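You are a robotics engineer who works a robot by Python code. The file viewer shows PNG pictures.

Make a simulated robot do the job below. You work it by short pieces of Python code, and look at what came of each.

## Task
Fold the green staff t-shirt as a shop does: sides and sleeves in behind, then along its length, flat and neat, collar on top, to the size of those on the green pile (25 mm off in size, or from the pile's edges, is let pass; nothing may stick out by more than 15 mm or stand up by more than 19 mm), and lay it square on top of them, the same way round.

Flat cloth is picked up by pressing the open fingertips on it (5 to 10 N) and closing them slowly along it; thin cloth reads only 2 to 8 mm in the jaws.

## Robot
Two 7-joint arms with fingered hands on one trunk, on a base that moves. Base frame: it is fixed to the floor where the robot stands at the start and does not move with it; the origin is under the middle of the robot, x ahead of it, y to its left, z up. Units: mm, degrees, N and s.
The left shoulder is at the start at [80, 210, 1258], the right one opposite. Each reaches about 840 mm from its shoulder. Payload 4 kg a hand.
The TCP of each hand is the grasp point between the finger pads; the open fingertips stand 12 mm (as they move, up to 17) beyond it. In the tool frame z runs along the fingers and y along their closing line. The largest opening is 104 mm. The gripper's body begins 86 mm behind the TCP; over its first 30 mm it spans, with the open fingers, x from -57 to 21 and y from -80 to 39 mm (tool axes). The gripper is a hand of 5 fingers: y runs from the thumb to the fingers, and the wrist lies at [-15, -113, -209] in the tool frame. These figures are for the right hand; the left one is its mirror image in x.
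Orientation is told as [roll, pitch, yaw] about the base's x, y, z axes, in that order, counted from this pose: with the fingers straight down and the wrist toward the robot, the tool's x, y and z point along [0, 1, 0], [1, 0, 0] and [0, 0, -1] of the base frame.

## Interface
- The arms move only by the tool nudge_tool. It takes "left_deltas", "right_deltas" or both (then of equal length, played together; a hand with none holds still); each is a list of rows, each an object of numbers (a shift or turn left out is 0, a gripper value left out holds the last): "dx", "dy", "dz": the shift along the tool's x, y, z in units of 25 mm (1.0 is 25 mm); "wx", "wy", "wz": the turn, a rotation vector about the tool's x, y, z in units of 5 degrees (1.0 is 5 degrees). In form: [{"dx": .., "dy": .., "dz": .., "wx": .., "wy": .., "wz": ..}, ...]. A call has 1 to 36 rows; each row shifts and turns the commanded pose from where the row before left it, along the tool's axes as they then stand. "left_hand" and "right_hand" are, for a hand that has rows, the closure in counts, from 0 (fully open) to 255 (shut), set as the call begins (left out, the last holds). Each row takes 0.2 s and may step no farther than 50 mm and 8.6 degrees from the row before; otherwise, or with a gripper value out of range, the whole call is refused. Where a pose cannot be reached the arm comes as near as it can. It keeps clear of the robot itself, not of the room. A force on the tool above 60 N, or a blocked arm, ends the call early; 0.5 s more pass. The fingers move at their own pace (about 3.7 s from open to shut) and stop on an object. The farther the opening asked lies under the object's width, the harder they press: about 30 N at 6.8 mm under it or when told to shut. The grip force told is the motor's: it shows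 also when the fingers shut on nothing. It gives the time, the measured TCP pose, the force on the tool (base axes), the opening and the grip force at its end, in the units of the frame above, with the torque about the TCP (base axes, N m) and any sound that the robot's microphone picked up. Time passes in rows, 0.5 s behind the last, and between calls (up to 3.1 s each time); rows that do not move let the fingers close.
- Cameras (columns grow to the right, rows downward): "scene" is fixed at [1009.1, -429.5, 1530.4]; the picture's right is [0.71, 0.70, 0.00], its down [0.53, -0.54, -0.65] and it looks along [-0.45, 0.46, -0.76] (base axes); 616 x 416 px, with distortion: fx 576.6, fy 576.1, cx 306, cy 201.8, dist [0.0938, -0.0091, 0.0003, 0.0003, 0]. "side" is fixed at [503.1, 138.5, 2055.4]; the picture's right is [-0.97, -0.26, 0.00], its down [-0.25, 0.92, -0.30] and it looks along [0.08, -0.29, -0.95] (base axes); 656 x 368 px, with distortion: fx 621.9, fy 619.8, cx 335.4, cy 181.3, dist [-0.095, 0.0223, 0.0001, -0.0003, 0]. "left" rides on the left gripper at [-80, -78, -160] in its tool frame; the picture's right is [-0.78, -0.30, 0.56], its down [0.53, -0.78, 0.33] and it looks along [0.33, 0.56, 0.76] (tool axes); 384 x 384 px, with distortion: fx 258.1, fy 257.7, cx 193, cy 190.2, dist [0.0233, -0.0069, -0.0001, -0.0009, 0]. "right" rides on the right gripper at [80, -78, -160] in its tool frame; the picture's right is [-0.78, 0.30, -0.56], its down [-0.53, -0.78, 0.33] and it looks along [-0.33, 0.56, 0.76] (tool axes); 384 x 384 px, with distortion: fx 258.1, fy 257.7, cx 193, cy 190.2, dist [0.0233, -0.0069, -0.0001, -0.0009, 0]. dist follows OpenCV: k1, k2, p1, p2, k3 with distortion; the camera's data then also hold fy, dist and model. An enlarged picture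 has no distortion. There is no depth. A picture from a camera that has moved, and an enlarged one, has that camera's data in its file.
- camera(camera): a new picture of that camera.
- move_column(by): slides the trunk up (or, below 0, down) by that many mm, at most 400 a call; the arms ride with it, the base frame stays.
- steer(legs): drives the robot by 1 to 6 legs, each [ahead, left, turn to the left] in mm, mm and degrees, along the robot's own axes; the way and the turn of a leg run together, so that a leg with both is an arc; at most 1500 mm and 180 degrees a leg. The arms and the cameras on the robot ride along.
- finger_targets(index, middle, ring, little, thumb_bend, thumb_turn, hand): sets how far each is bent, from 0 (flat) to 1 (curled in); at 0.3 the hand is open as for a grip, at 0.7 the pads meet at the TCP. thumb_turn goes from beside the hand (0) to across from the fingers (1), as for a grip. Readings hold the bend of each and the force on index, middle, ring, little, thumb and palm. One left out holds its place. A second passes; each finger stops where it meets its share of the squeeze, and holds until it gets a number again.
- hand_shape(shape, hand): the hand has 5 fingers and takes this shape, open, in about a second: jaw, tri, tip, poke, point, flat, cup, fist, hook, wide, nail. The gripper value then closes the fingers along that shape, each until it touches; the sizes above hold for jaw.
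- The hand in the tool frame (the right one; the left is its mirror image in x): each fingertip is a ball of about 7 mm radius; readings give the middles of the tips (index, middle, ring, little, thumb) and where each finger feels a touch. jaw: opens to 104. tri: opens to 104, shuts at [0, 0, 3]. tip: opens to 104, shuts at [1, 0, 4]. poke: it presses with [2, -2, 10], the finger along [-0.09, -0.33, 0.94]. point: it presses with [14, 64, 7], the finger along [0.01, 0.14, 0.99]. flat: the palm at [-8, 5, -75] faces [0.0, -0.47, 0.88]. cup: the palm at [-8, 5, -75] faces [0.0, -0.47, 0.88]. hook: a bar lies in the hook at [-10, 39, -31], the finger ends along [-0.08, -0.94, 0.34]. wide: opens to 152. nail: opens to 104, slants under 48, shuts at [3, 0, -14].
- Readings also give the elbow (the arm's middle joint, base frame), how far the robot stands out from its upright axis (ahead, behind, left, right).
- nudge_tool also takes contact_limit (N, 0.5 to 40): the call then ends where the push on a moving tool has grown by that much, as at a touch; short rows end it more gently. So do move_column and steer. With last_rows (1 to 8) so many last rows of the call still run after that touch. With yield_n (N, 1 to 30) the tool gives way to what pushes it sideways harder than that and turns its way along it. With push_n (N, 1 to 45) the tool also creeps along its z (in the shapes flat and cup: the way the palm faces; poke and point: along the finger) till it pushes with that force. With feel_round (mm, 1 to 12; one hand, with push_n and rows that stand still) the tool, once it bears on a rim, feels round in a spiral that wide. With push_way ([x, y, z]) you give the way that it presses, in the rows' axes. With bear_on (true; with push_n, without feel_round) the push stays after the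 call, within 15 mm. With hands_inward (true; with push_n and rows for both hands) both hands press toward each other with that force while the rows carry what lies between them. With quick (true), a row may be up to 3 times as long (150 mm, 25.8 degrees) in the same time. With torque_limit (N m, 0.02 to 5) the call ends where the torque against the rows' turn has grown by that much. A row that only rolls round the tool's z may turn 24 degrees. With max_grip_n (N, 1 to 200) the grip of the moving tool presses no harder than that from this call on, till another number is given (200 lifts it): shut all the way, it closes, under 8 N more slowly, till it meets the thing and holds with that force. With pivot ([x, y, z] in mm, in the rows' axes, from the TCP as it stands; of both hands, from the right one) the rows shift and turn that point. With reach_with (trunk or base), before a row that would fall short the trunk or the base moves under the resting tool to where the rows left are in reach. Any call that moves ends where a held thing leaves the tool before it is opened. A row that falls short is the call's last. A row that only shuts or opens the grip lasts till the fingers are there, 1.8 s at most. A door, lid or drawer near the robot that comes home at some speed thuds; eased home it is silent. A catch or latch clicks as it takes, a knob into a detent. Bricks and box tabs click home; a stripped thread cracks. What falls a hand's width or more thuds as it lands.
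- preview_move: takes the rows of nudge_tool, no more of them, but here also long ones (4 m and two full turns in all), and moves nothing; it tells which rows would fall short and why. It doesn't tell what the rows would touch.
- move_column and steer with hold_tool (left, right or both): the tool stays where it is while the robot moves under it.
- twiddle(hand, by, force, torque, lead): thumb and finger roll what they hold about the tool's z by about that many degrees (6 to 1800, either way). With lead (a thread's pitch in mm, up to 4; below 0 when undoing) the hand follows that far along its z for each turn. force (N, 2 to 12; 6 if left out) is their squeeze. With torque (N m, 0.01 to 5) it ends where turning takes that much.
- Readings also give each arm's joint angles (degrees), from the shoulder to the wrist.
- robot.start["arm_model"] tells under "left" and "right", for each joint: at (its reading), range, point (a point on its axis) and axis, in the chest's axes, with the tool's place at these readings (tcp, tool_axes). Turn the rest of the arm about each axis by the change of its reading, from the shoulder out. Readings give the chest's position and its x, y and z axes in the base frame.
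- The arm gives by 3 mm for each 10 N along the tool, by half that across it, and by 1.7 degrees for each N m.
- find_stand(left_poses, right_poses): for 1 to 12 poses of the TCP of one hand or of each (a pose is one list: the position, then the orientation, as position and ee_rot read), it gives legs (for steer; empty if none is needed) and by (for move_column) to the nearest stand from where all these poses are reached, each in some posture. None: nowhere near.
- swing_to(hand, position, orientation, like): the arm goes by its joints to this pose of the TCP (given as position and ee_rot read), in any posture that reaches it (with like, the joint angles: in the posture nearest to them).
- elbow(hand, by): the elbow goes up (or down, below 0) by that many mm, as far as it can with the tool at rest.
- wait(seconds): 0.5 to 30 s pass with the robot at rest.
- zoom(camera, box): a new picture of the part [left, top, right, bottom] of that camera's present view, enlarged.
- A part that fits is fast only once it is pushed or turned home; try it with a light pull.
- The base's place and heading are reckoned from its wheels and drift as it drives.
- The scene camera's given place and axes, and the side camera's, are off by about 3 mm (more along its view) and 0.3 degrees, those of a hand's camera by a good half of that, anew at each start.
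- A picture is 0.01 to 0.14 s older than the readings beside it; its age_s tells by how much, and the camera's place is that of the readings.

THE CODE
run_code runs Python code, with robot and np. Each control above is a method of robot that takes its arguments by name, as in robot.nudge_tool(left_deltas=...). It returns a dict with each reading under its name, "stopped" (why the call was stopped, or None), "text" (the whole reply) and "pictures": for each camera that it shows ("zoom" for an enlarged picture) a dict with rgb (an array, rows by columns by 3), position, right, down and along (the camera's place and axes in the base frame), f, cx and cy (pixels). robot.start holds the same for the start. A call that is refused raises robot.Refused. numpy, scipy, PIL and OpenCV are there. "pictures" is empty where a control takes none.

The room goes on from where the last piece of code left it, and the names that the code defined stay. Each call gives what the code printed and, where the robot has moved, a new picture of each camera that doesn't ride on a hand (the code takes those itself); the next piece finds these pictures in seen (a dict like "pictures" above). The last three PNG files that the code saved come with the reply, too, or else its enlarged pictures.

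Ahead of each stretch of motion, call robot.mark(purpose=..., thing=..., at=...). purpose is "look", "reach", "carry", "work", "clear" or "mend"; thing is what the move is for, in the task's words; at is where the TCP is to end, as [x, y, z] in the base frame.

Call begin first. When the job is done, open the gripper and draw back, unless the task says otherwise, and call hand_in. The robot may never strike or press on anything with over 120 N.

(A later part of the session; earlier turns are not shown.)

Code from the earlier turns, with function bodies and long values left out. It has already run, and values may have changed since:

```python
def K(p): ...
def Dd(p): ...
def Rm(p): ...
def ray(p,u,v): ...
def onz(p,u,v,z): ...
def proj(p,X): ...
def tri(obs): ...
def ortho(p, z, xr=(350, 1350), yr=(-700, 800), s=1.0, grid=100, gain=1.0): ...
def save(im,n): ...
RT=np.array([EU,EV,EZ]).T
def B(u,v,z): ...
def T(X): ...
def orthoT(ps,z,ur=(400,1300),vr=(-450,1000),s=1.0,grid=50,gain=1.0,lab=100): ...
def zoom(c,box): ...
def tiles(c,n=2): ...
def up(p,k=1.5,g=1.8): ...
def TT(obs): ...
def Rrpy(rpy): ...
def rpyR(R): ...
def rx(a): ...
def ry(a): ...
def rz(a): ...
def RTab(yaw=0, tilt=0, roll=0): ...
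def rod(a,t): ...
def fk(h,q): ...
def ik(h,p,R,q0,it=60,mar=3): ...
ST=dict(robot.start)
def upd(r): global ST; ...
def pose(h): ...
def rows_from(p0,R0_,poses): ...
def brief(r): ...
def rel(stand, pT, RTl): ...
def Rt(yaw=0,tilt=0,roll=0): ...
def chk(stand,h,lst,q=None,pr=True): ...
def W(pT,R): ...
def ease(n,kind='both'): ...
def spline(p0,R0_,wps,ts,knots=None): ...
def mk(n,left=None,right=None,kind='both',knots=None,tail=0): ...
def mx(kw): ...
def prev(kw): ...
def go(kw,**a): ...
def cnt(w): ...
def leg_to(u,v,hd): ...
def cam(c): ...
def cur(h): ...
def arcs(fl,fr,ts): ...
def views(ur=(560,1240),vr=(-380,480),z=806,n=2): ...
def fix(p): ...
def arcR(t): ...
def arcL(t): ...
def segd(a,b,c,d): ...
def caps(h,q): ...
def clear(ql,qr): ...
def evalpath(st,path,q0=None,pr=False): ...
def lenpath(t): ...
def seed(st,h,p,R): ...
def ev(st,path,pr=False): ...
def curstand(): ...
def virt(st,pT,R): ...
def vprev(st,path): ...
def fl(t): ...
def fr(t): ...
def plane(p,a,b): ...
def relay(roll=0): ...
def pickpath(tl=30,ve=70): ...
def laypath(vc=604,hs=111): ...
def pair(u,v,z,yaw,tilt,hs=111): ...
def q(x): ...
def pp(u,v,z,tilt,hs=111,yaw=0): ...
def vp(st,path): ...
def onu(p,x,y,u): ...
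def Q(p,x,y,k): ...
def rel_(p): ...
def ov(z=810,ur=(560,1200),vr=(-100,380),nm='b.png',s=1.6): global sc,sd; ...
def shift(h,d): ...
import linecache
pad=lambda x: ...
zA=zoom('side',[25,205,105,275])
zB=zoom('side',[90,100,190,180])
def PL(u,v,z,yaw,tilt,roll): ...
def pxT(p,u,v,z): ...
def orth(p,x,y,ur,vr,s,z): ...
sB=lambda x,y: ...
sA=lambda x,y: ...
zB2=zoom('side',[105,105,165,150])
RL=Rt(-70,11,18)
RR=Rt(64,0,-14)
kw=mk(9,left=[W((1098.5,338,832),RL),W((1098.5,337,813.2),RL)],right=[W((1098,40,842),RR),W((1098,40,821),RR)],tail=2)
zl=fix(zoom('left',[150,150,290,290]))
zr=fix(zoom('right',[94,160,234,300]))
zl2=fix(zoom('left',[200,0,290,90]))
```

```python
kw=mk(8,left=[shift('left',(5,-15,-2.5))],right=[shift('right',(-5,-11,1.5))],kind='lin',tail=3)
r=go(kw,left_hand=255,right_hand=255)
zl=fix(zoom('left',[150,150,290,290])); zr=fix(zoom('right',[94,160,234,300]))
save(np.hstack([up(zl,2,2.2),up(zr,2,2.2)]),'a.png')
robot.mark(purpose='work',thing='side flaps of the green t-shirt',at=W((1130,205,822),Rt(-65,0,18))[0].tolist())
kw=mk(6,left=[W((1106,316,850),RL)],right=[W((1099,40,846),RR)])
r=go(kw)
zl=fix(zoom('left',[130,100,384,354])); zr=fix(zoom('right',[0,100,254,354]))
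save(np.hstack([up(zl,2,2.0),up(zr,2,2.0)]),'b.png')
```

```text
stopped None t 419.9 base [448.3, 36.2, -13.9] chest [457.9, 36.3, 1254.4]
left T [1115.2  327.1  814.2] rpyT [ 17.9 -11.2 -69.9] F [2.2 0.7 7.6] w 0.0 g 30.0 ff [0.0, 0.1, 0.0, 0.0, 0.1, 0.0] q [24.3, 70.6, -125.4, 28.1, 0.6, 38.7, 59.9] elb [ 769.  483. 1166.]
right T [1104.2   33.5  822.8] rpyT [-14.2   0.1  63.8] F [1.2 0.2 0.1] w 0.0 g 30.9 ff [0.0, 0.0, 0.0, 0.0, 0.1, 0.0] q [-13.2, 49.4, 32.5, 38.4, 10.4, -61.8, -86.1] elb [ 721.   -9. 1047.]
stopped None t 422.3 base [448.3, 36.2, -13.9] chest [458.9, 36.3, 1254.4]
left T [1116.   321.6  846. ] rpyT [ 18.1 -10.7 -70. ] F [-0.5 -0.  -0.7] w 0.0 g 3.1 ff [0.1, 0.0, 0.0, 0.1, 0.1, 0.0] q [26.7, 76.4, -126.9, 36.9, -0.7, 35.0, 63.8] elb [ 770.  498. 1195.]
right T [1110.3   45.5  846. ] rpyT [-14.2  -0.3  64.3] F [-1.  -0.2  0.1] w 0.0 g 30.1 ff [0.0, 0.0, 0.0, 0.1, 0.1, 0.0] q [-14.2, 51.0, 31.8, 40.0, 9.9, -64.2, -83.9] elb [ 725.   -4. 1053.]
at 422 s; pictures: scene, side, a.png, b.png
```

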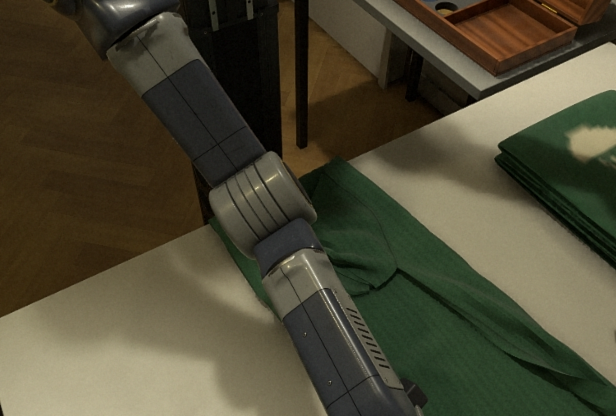

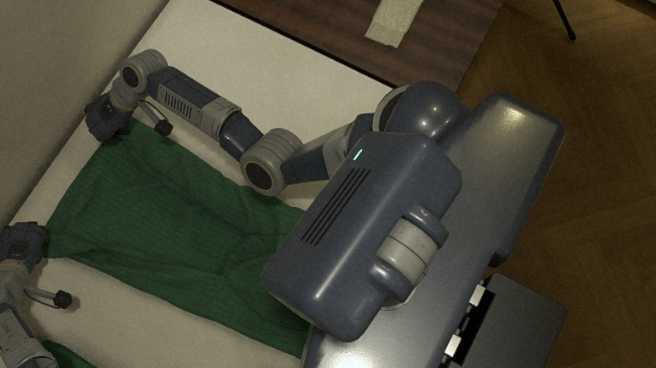

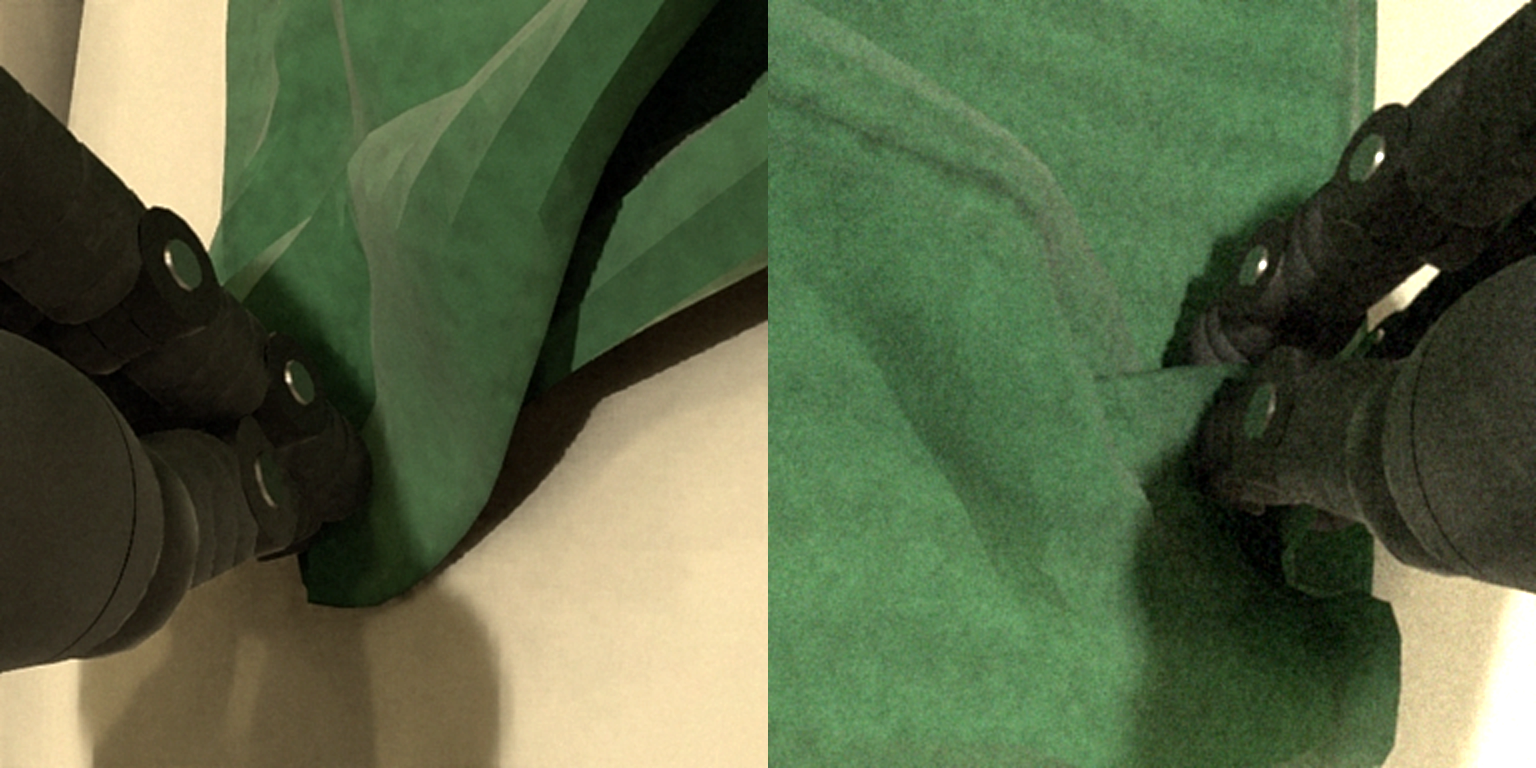

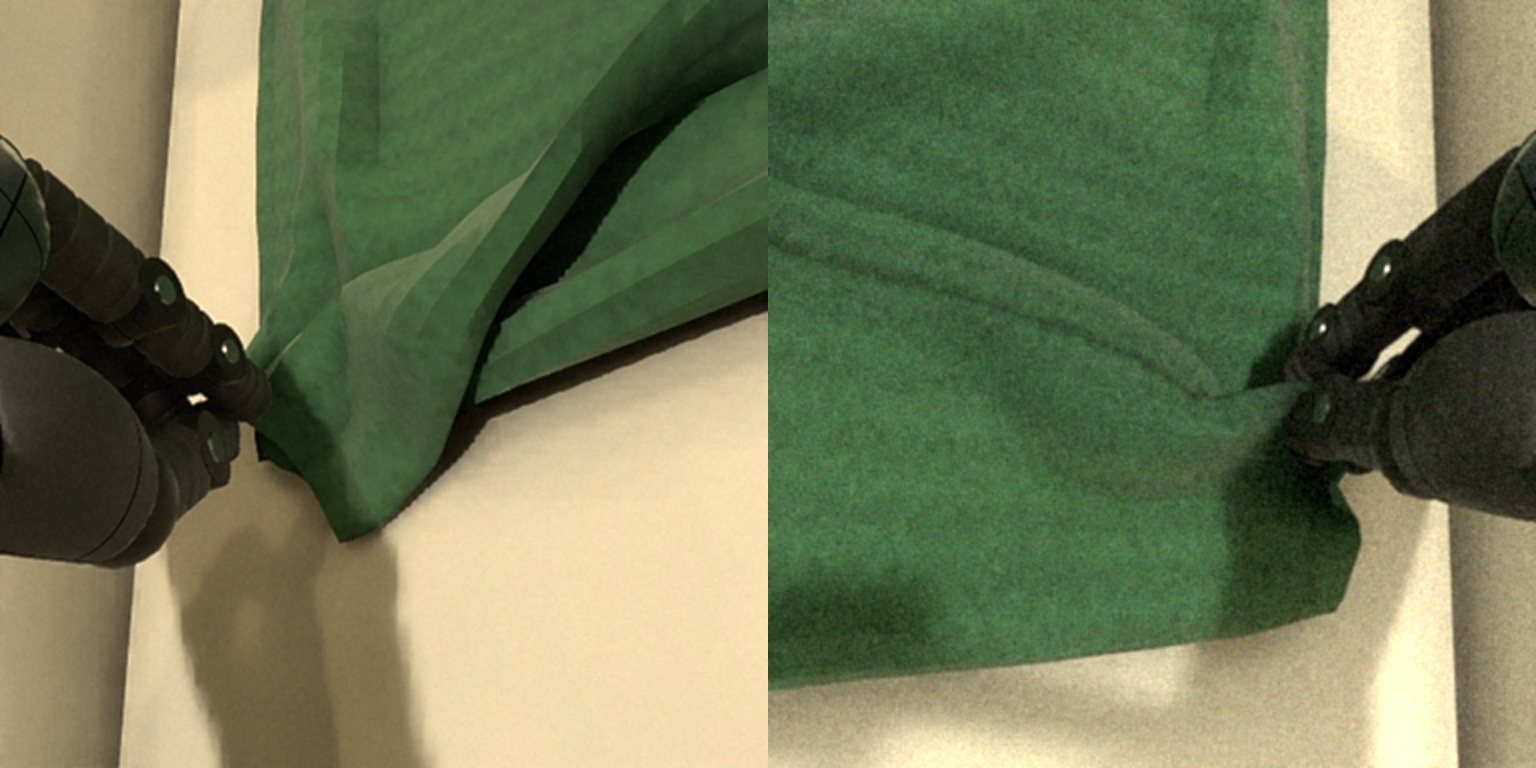

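```python
zl=fix(zoom('left',[195,160,325,290]))
zA=zoom('side',[25,215,95,270])
zr=fix(zoom('right',[90,0,190,70]))
save(up(zl,3,2),'a.png'); save(np.hstack([up(zA,1.5,3)[:559],up(zr,1.5,2.4)[:559]]),'b.png')
save(np.hstack([orthoT([zl],806,ur=(1000,1170),vr=(200,370),s=4.5,gain=1.8,grid=20,lab=20),orthoT([zA],806,ur=(1000,1170),vr=(200,370),s=4.5,gain=3,grid=20,lab=20)]),'c.png')
print(T(zl['position']),T(zr['position']))
```

```text
[952.06417733 367.70728506 956.6       ] [959.9760892   21.15060622 981.2       ]
at 422 s; pictures: a.png, b.png, c.png
```

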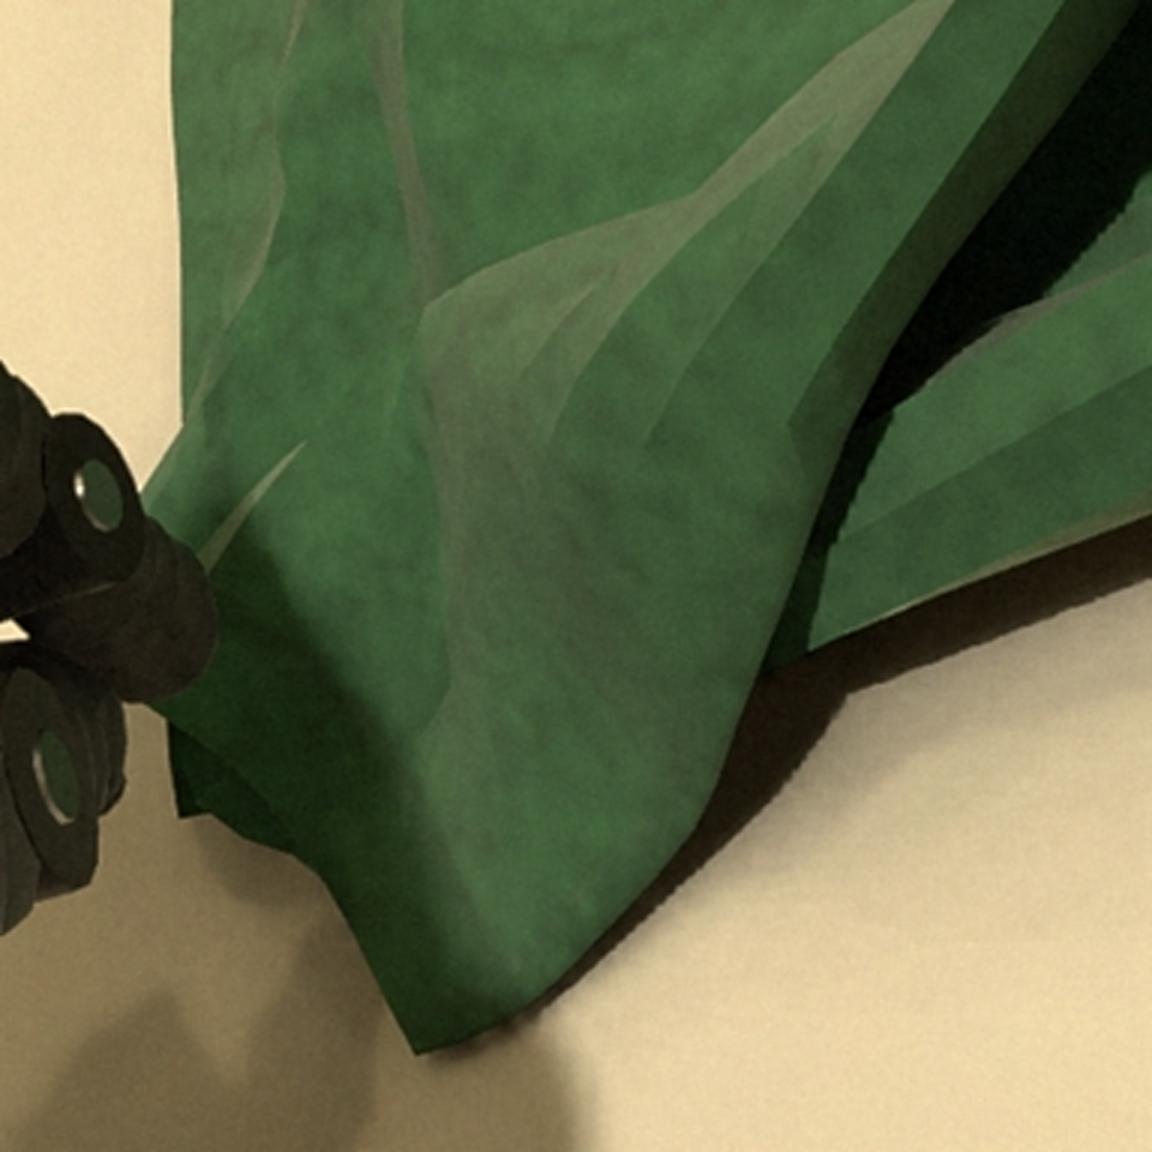

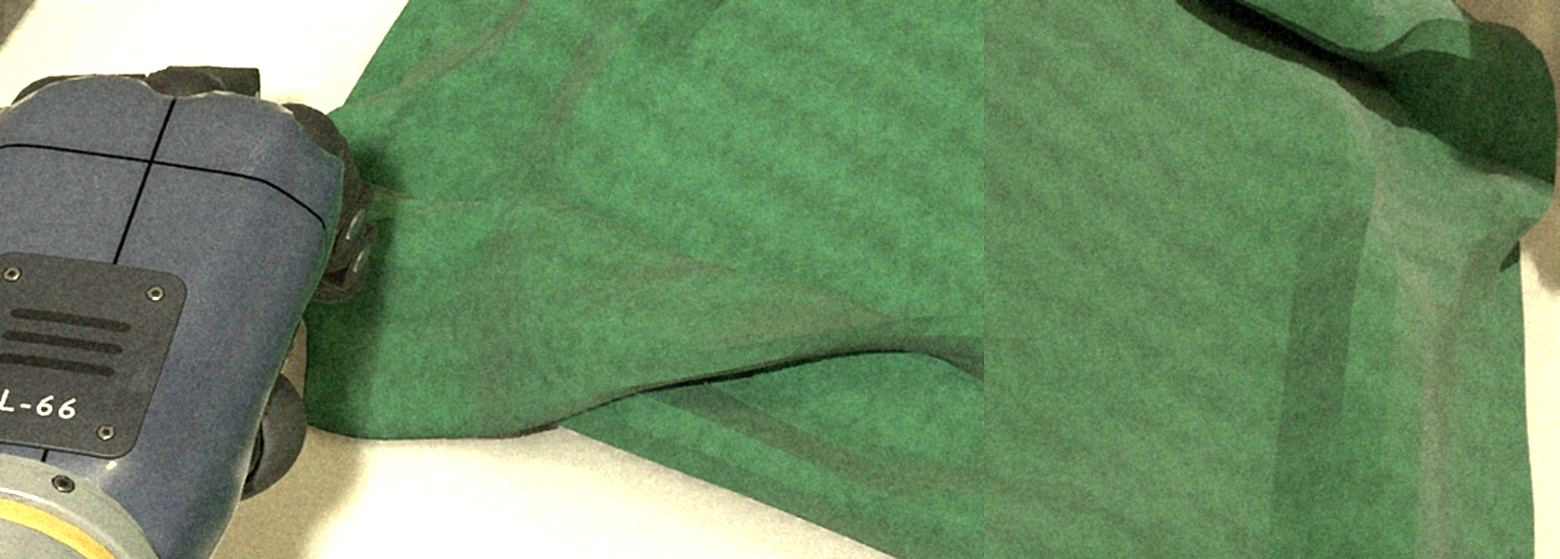

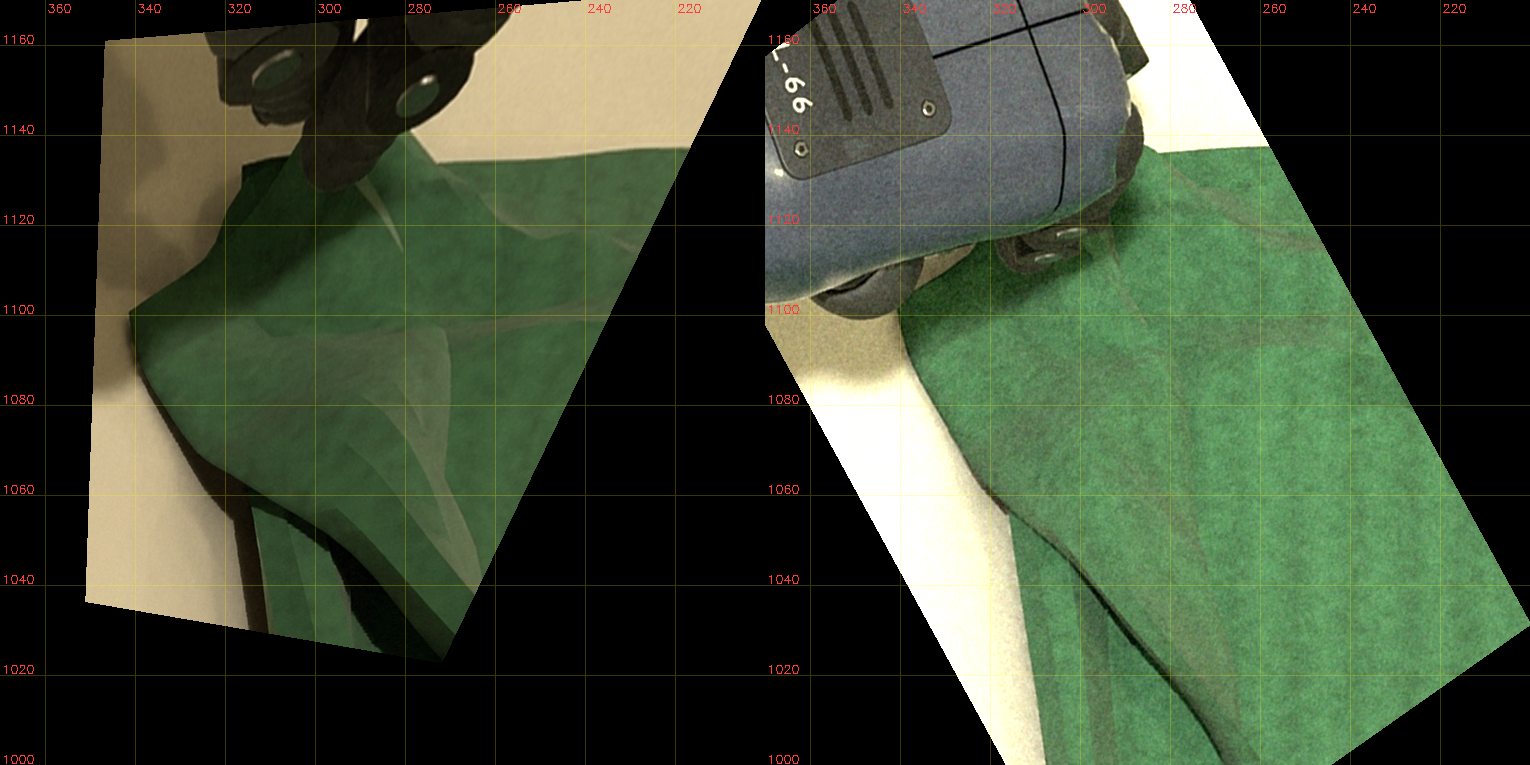

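```python
robot.mark(purpose='mend',thing='left hem corner of the green t-shirt',at=W((1088,330,815),Rt(-52,6,2))[0].tolist())
RL=Rt(-52,6,2)
n=RL[:,1]; xx=RL[:,0]
idx=np.array([1096,308.5,0]); c=idx-24*n+6*xx; c[2]=0; print(c, 'thumb',c-24*n)
kw=mk(12,left=[W(c+[2,-2,842],Rt(-56,7,6)),W(c+[0,0,828],RL),W(c+[0,0,813],RL)],tail=2)
rp=prev(kw)
if 'every row is in reach' in rp['text']:
    r=go(kw,left_hand=cnt(35),contact_limit=12)
    zl=fix(zoom('left',[150,150,290,290])); save(up(zl,2.5,2.2),'a.png'); print(r['left_fingertips'],r.get('left_touch'))
```

```text
[1086.01677713  331.01762128    0.        ] thumb [1071.32184552  349.82627604   -2.50868312]
left_deltas 14 max mm 7.7 max deg 2.9
every row is in reach
left fingertips at the last pose, as now bent (base frame): [[1139.0, 61.0, 808.0], [1158.0, 70.0, 809.0], [1172.0, 78.0, 813.0], [1185.0, 82.0, 827.0], [1146.0, 72.0, 813.0]]
stopped None t 425.9 base [448.3, 36.2, -13.9] chest [457.9, 36.4, 1254.3]
left T [1096.7  336.8  815.6] rpyT [  1.9  -6.1 -51.9] F [-0.5  1.2  6.7] w 34.6 g 0.1 ff [0.0, 0.0, 0.1, 0.0, 5.5, 0.0] q [24.5, 74.6, -129.8, 32.0, -7.9, 36.1, 92.4] elb [ 774.  487. 1187.]
right T [1110.    45.4  846.2] rpyT [-14.2  -0.3  64.3] F [-0.5  0.4  1. ] w 0.0 g 29.4 ff [0.0, 0.1, 0.0, 0.0, 0.0, 0.0] q [-14.2, 51.1, 31.7, 39.8, 9.8, -64.1, -83.9] elb [ 726.   -4. 1053.]
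[[-6.1, 23.4, 3.2], [11.2, 25.3, 3.5], [28.0, 25.0, -0.3], [42.5, 26.5, -13.3], [-0.3, -24.9, 2.7]] [None, None, None, None, [-3.5, -29.1, 12.4]]
at 426 s; pictures: scene, side, a.png
```

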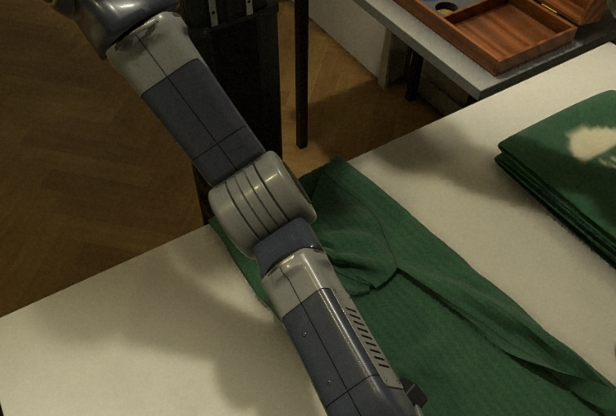

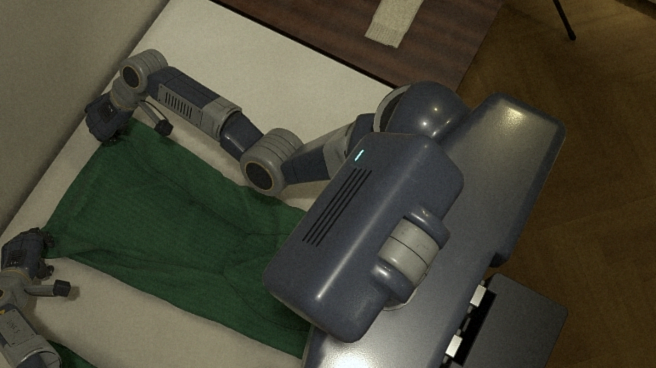

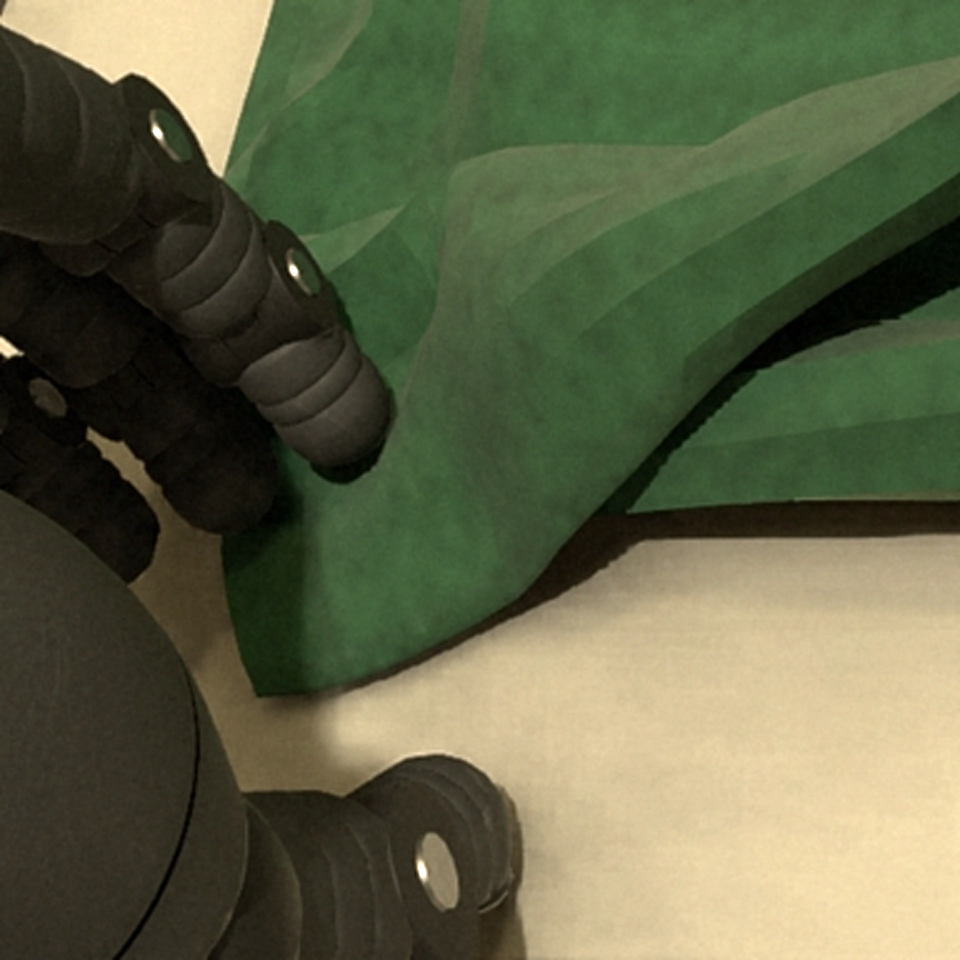

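```python
nh=np.array([n[0],n[1],0]); nh/=np.linalg.norm(nh)
kw=mk(8,left=[shift('left',10*nh+[0,0,-4.2])],kind='lin',tail=3)
# hold the pressing depth from the first row on
r=go(kw,left_hand=255,push_n=6)
zl=fix(zoom('left',[150,150,290,290]))
p,_=cur('left')
r=go(mk(5,left=[W(p+[3,-5,30],Rt(-55,6,5))]))
zl2=fix(zoom('left',[130,100,384,354]))
save(np.hstack([up(zl,2,2.2),up(zl2,2,2.0)]),'a.png')
```

```text
stopped None t 428.3 base [448.3, 36.2, -13.9] chest [458.1, 36.4, 1254.3]
left T [1103.6  329.   813.6] rpyT [  2.   -6.3 -52. ] F [0.3 1.2 4.5] w 0.0 g 29.9 ff [0.0, 0.0, 0.1, 0.0, 0.0, 0.1] q [22.4, 73.6, -129.2, 28.9, -7.7, 36.9, 92.6] elb [ 778.  476. 1182.]
right T [1110.    45.5  846.4] rpyT [-14.2  -0.3  64.3] F [-1.6  0.2  2.1] w 0.0 g 30.2 ff [0.1, 0.0, 0.0, 0.0, 0.0, 0.0] q [-14.2, 51.1, 31.8, 40.0, 9.9, -64.2, -83.9] elb [ 725.   -4. 1053.]
stopped None t 429.8 base [448.3, 36.2, -13.9] chest [458.9, 36.2, 1254.2]
left T [1105.6  323.3  841.5] rpyT [  4.6  -5.6 -55. ] F [ 0.2  0.4 -0.1] w 0.0 g 18.6 ff [0.0, 0.1, 0.0, 0.1, 0.0, 0.0] q [24.4, 78.1, -127.6, 36.1, -14.0, 34.7, 95.5] elb [ 777.  487. 1204.]
right T [1110.3   45.5  846. ] rpyT [-14.2  -0.3  64.3] F [-1.3 -0.4  1.1] w 0.0 g 30.0 ff [0.0, 0.1, 0.0, 0.2, 0.1, 0.0] q [-14.3, 51.0, 31.8, 40.1, 9.9, -64.2, -83.8] elb [ 725.   -4. 1052.]
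at 430 s; pictures: scene, side, a.png
```

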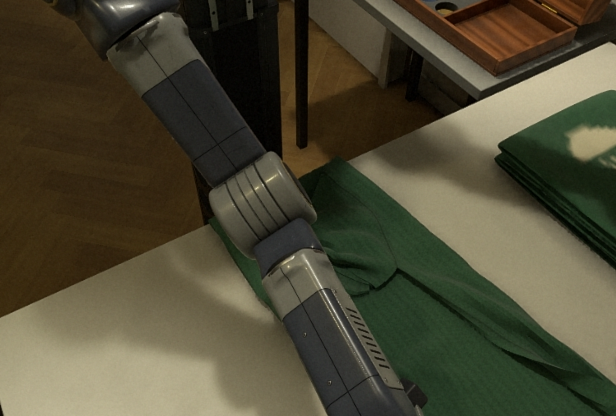

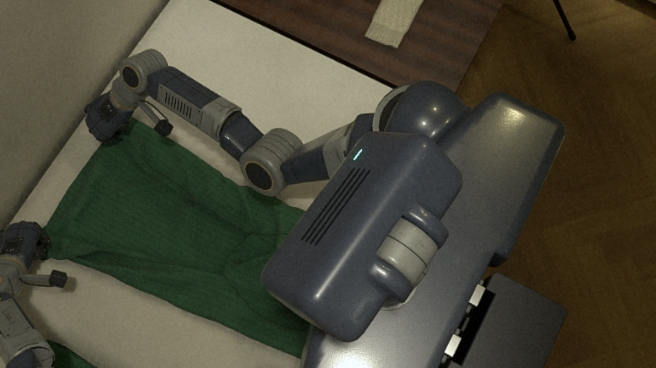

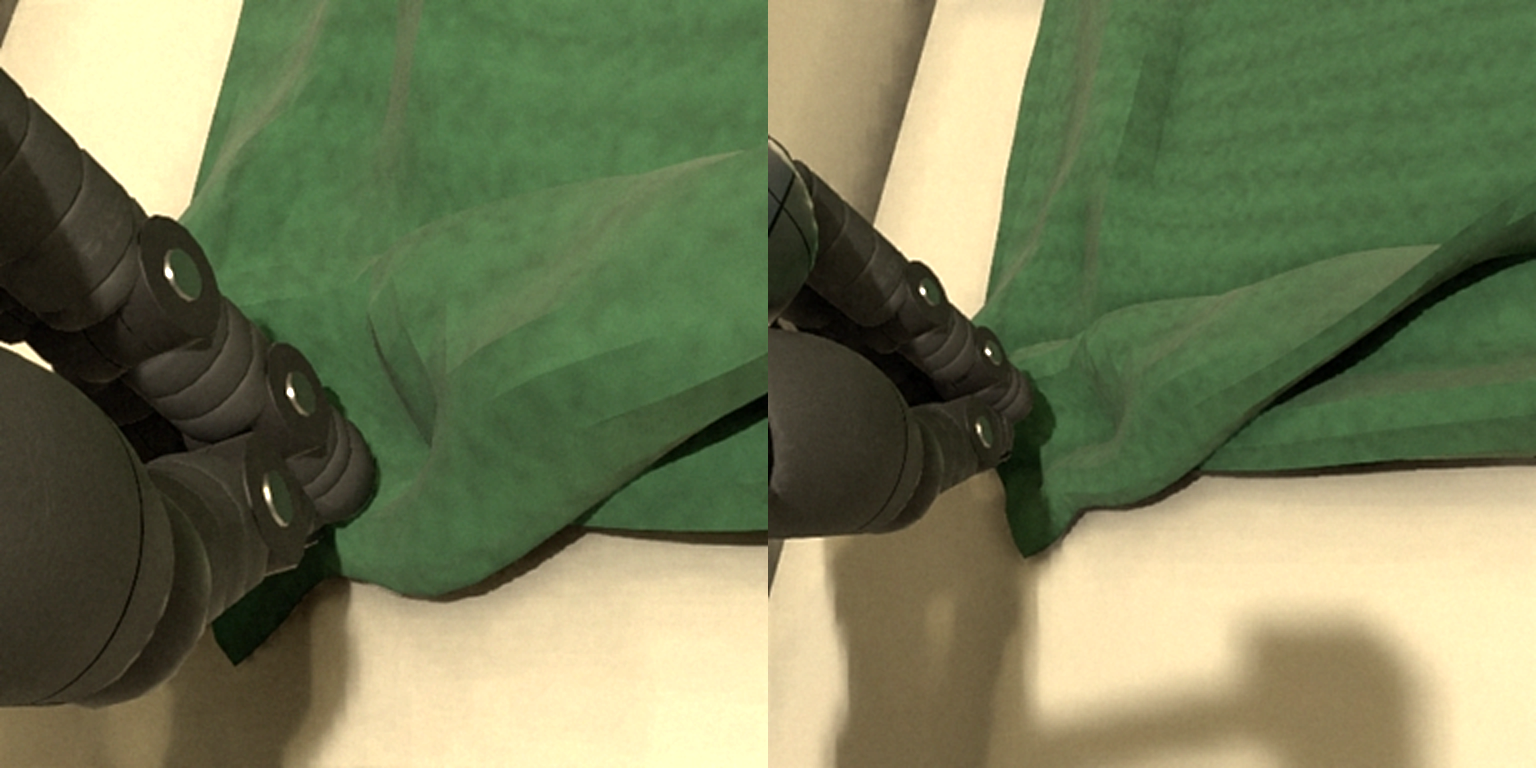

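```python
zl=fix(zoom('left',[180,170,330,320]))
zA=zoom('side',[25,215,95,270])
save(up(zl,2.5,2),'a.png')
save(np.hstack([orthoT([zl],806,ur=(1000,1170),vr=(200,370),s=4.5,gain=1.8,grid=20,lab=20),orthoT([zA],806,ur=(1000,1170),vr=(200,370),s=4.5,gain=3,grid=20,lab=20)]),'c.png')
print(cur('left')[0],ST['left_grip_force'])
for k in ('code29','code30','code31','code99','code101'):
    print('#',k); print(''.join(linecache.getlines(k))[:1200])
```

```text
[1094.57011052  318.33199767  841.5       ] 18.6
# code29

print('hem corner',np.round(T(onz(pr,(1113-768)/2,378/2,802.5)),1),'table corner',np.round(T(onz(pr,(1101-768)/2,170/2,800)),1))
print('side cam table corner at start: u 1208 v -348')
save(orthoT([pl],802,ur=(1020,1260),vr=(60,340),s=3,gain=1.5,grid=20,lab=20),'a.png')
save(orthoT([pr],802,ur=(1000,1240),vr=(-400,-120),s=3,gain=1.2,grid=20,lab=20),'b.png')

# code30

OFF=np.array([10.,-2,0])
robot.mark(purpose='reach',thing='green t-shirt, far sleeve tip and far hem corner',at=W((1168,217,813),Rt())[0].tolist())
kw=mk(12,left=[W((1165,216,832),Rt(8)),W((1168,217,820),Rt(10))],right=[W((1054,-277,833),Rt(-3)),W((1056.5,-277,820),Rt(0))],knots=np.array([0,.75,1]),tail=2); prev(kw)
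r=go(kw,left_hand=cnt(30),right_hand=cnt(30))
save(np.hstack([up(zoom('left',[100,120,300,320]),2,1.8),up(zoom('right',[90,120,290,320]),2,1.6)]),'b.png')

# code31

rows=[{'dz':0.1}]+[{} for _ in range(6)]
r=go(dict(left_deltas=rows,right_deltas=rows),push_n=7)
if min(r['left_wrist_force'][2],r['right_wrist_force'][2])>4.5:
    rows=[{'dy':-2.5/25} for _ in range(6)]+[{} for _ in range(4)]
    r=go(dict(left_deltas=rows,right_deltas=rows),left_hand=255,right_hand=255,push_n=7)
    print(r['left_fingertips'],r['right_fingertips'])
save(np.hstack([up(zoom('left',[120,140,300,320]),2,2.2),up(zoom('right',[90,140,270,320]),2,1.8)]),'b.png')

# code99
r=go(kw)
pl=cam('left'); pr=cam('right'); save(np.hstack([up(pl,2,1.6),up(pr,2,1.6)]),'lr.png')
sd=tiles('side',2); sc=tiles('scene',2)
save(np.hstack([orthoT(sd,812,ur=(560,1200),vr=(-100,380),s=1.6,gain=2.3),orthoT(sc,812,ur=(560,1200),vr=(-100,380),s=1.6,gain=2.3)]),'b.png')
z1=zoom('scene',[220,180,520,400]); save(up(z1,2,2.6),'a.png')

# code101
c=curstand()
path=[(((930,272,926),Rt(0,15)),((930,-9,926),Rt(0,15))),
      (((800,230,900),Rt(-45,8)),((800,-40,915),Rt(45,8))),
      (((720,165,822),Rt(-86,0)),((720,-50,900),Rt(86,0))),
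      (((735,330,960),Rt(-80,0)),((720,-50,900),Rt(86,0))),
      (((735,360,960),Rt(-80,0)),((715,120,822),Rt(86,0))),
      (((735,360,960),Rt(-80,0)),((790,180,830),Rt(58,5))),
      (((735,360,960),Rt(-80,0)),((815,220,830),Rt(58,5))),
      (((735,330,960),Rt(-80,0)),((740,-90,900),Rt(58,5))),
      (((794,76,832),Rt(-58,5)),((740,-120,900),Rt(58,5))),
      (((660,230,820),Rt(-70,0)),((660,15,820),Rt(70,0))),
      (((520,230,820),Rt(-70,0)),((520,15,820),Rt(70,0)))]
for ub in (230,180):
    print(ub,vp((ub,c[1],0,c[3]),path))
at 430 s; pictures: a.png, c.png
```

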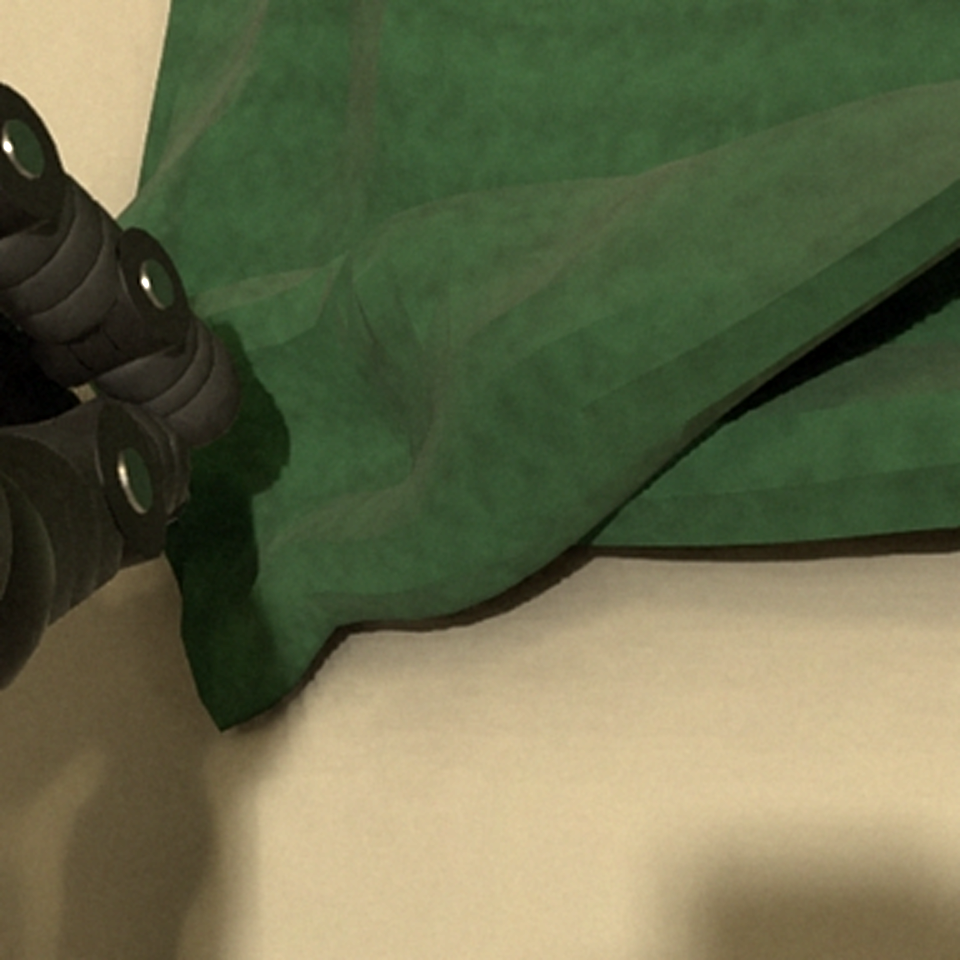

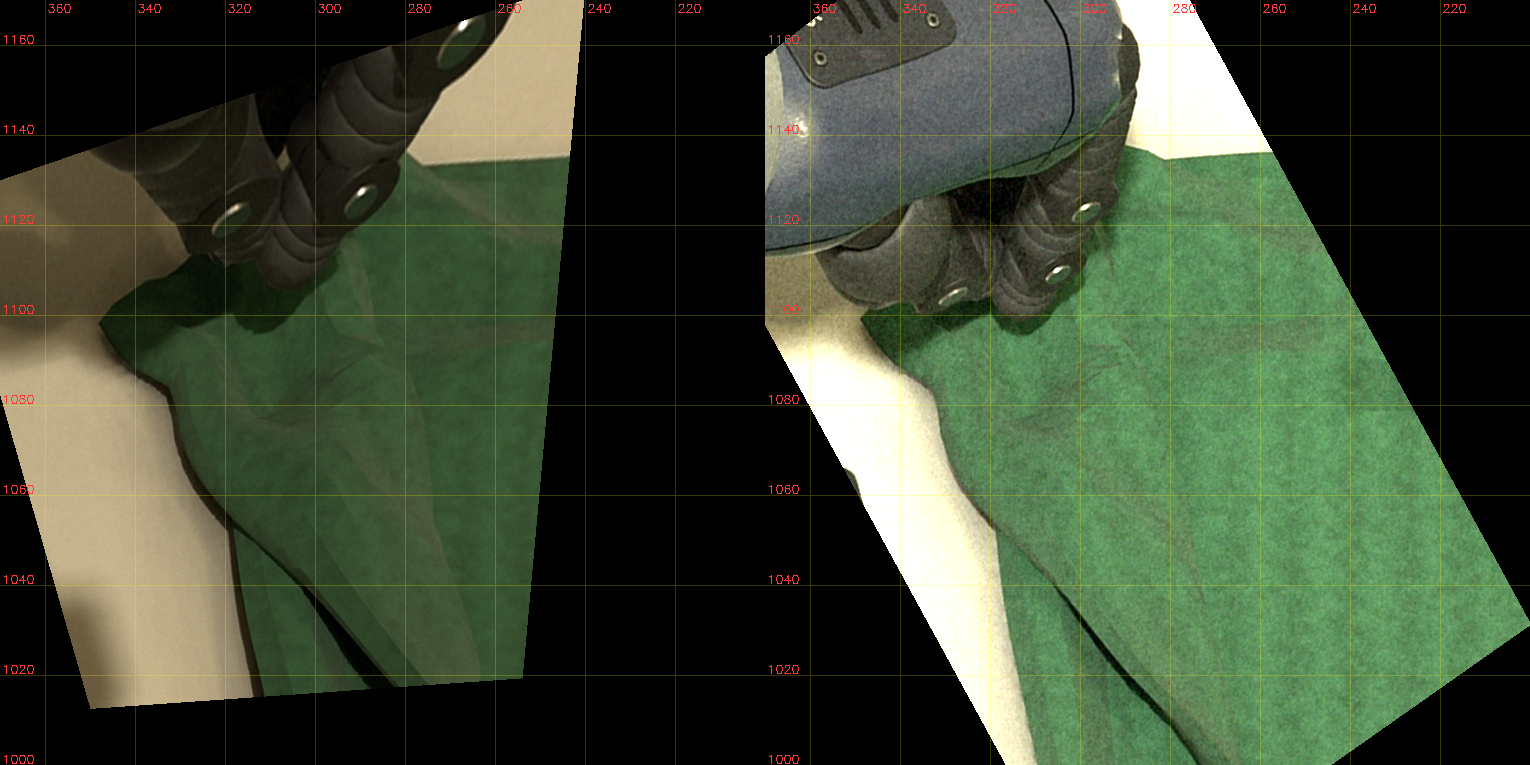

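```python
RL=Rt(-55,-9,5)
def tcp_for(R,tip,loc): return np.array(tip,float)-R@np.array(loc,float)
c=tcp_for(RL,(1090,330,0),(-6,23,3.5)); c[2]=0; print(c)
robot.mark(purpose='mend',thing='left hem corner of the green t-shirt',at=W(c+[-6,19,815],RL)[0].tolist())
kw=mk(9,left=[W(c+[1,-6,838],Rt(-55,-6,5)),W(c+[0,0,826],RL),W(c+[0,0,814.5],RL)],tail=1)
rp=prev(kw)
if 'every row is in reach' in rp['text']:
    r=go(kw,left_hand=cnt(32)); print(r.get('left_touch'))
    zl=fix(zoom('left',[150,150,290,290]))
    if r['left_wrist_force'][2]>2.5:
        r=go(mk(6,left=[shift('left',(-6,19,0))],kind='lin'),push_n=4.5); print(r.get('left_touch'))
    zl2=fix(zoom('left',[150,150,290,290]))
    save(np.hstack([up(zl,2,2.2),up(zl2,2,2.2)]),'a.png')
```

```text
[1081.97626307  351.34812872    0.        ]
left_deltas 10 max mm 10.6 max deg 2.6
every row is in reach
left fingertips at the last pose, as now bent (base frame): [[1142.0, 84.0, 809.0], [1159.0, 92.0, 811.0], [1174.0, 97.0, 816.0], [1188.0, 97.0, 829.0], [1148.0, 91.0, 813.0]]
stopped None t 432.7 base [448.3, 36.2, -13.9] chest [458.1, 36.0, 1254.1]
left T [1094.6  355.8  816.8] rpyT [  5.4   8.4 -54.8] F [1.5 0.3 6.4] w 31.4 g 0.1 ff [0.0, 0.1, 0.0, 0.0, 0.0, 0.0] q [19.9, 76.4, -126.3, 28.7, -35.6, 41.2, 111.6] elb [ 785.  467. 1195.]
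right T [1110.    45.1  846. ] rpyT [-14.2  -0.3  64.3] F [-2.2  1.3  1.9] w 0.0 g 29.9 ff [0.0, 0.1, 0.1, 0.0, 0.0, 0.1] q [-14.2, 51.1, 31.8, 39.9, 9.8, -64.1, -83.9] elb [ 725.   -4. 1053.]
None
stopped None t 434.3 base [448.3, 36.2, -13.9] chest [458.9, 36.4, 1254.0]
left T [1088.   375.2  817.6] rpyT [  5.4   8.6 -54.9] F [1.  0.  0.2] w 32.3 g 0.1 ff [0.0, 0.0, 0.0, 0.0, 0.0, 0.1] q [23.0, 77.2, -126.5, 31.1, -36.0, 41.3, 110.5] elb [ 780.  481. 1199.]
right T [1110.5   45.6  846. ] rpyT [-14.2  -0.3  64.3] F [-2.   1.5  1.8] w 0.0 g 29.9 ff [0.1, 0.1, 0.1, 0.1, 0.0, 0.0] q [-14.2, 51.1, 31.8, 40.1, 9.8, -64.2, -83.8] elb [ 725.   -4. 1052.]
None
at 434 s; pictures: scene, side, a.png
```

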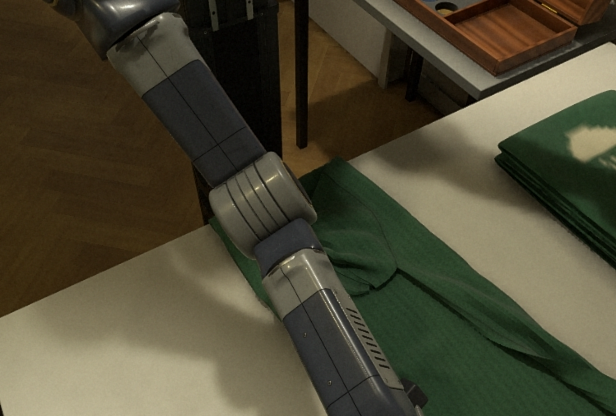

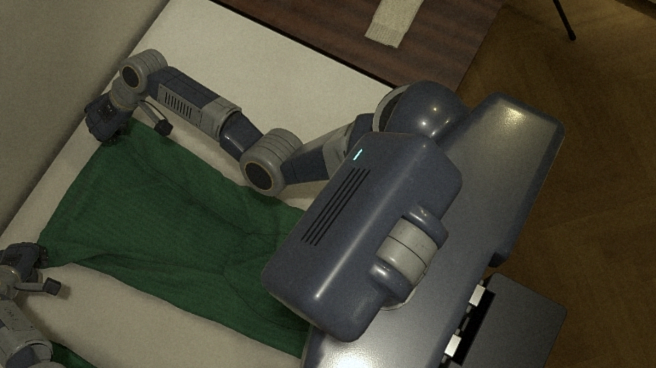

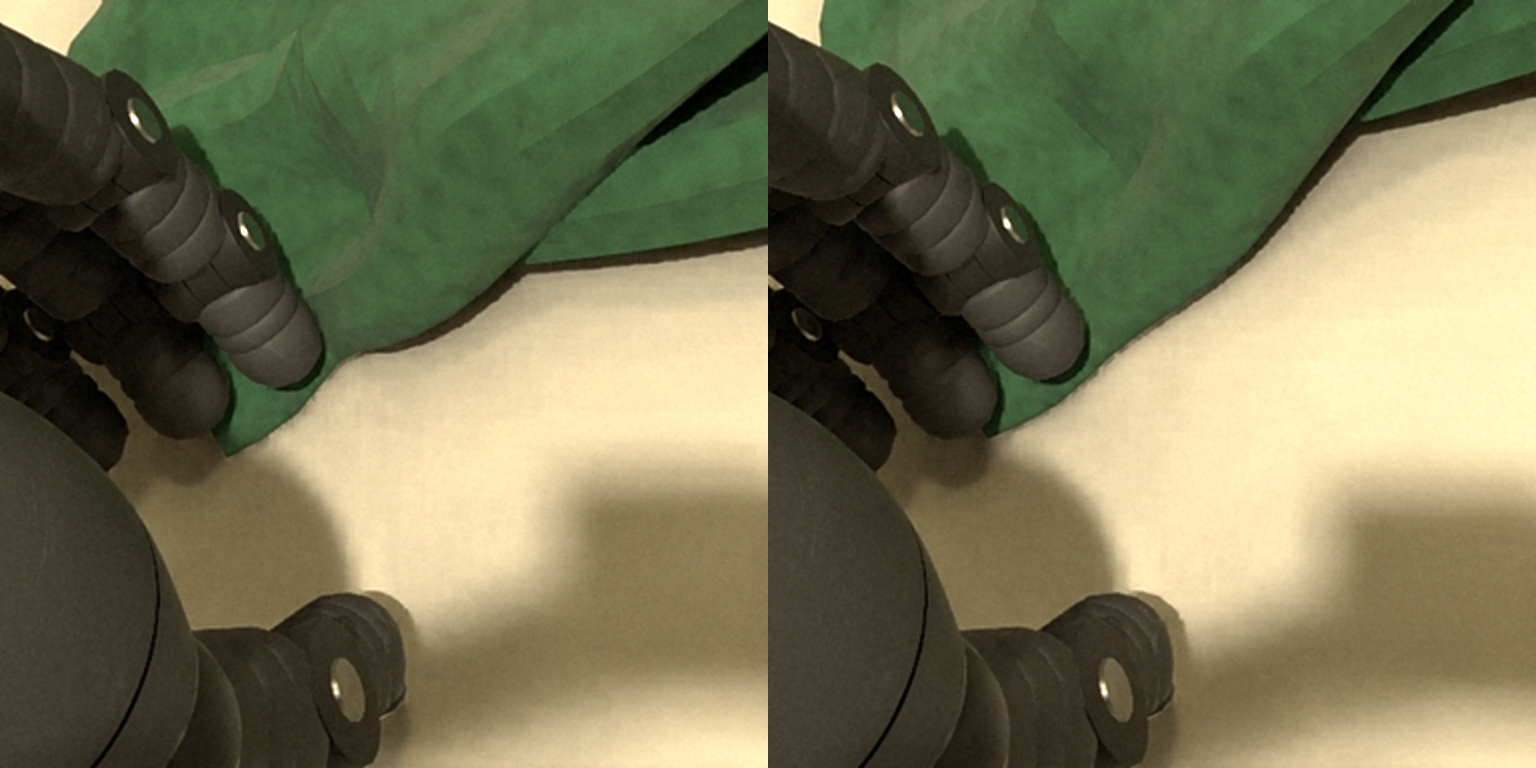

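```python
zl=fix(zoom('left',[150,90,350,290]))
zA=zoom('side',[25,215,105,285])
save(np.hstack([orthoT([zl],803,ur=(980,1150),vr=(220,390),s=4.5,gain=1.8,grid=20,lab=20),orthoT([zA],803,ur=(980,1150),vr=(220,390),s=4.5,gain=3,grid=20,lab=20)]),'c.png')
print(cur('left')[0])
```

```text
[1076.96874225  370.24887194  817.6       ]
at 434 s; pictures: c.png
```

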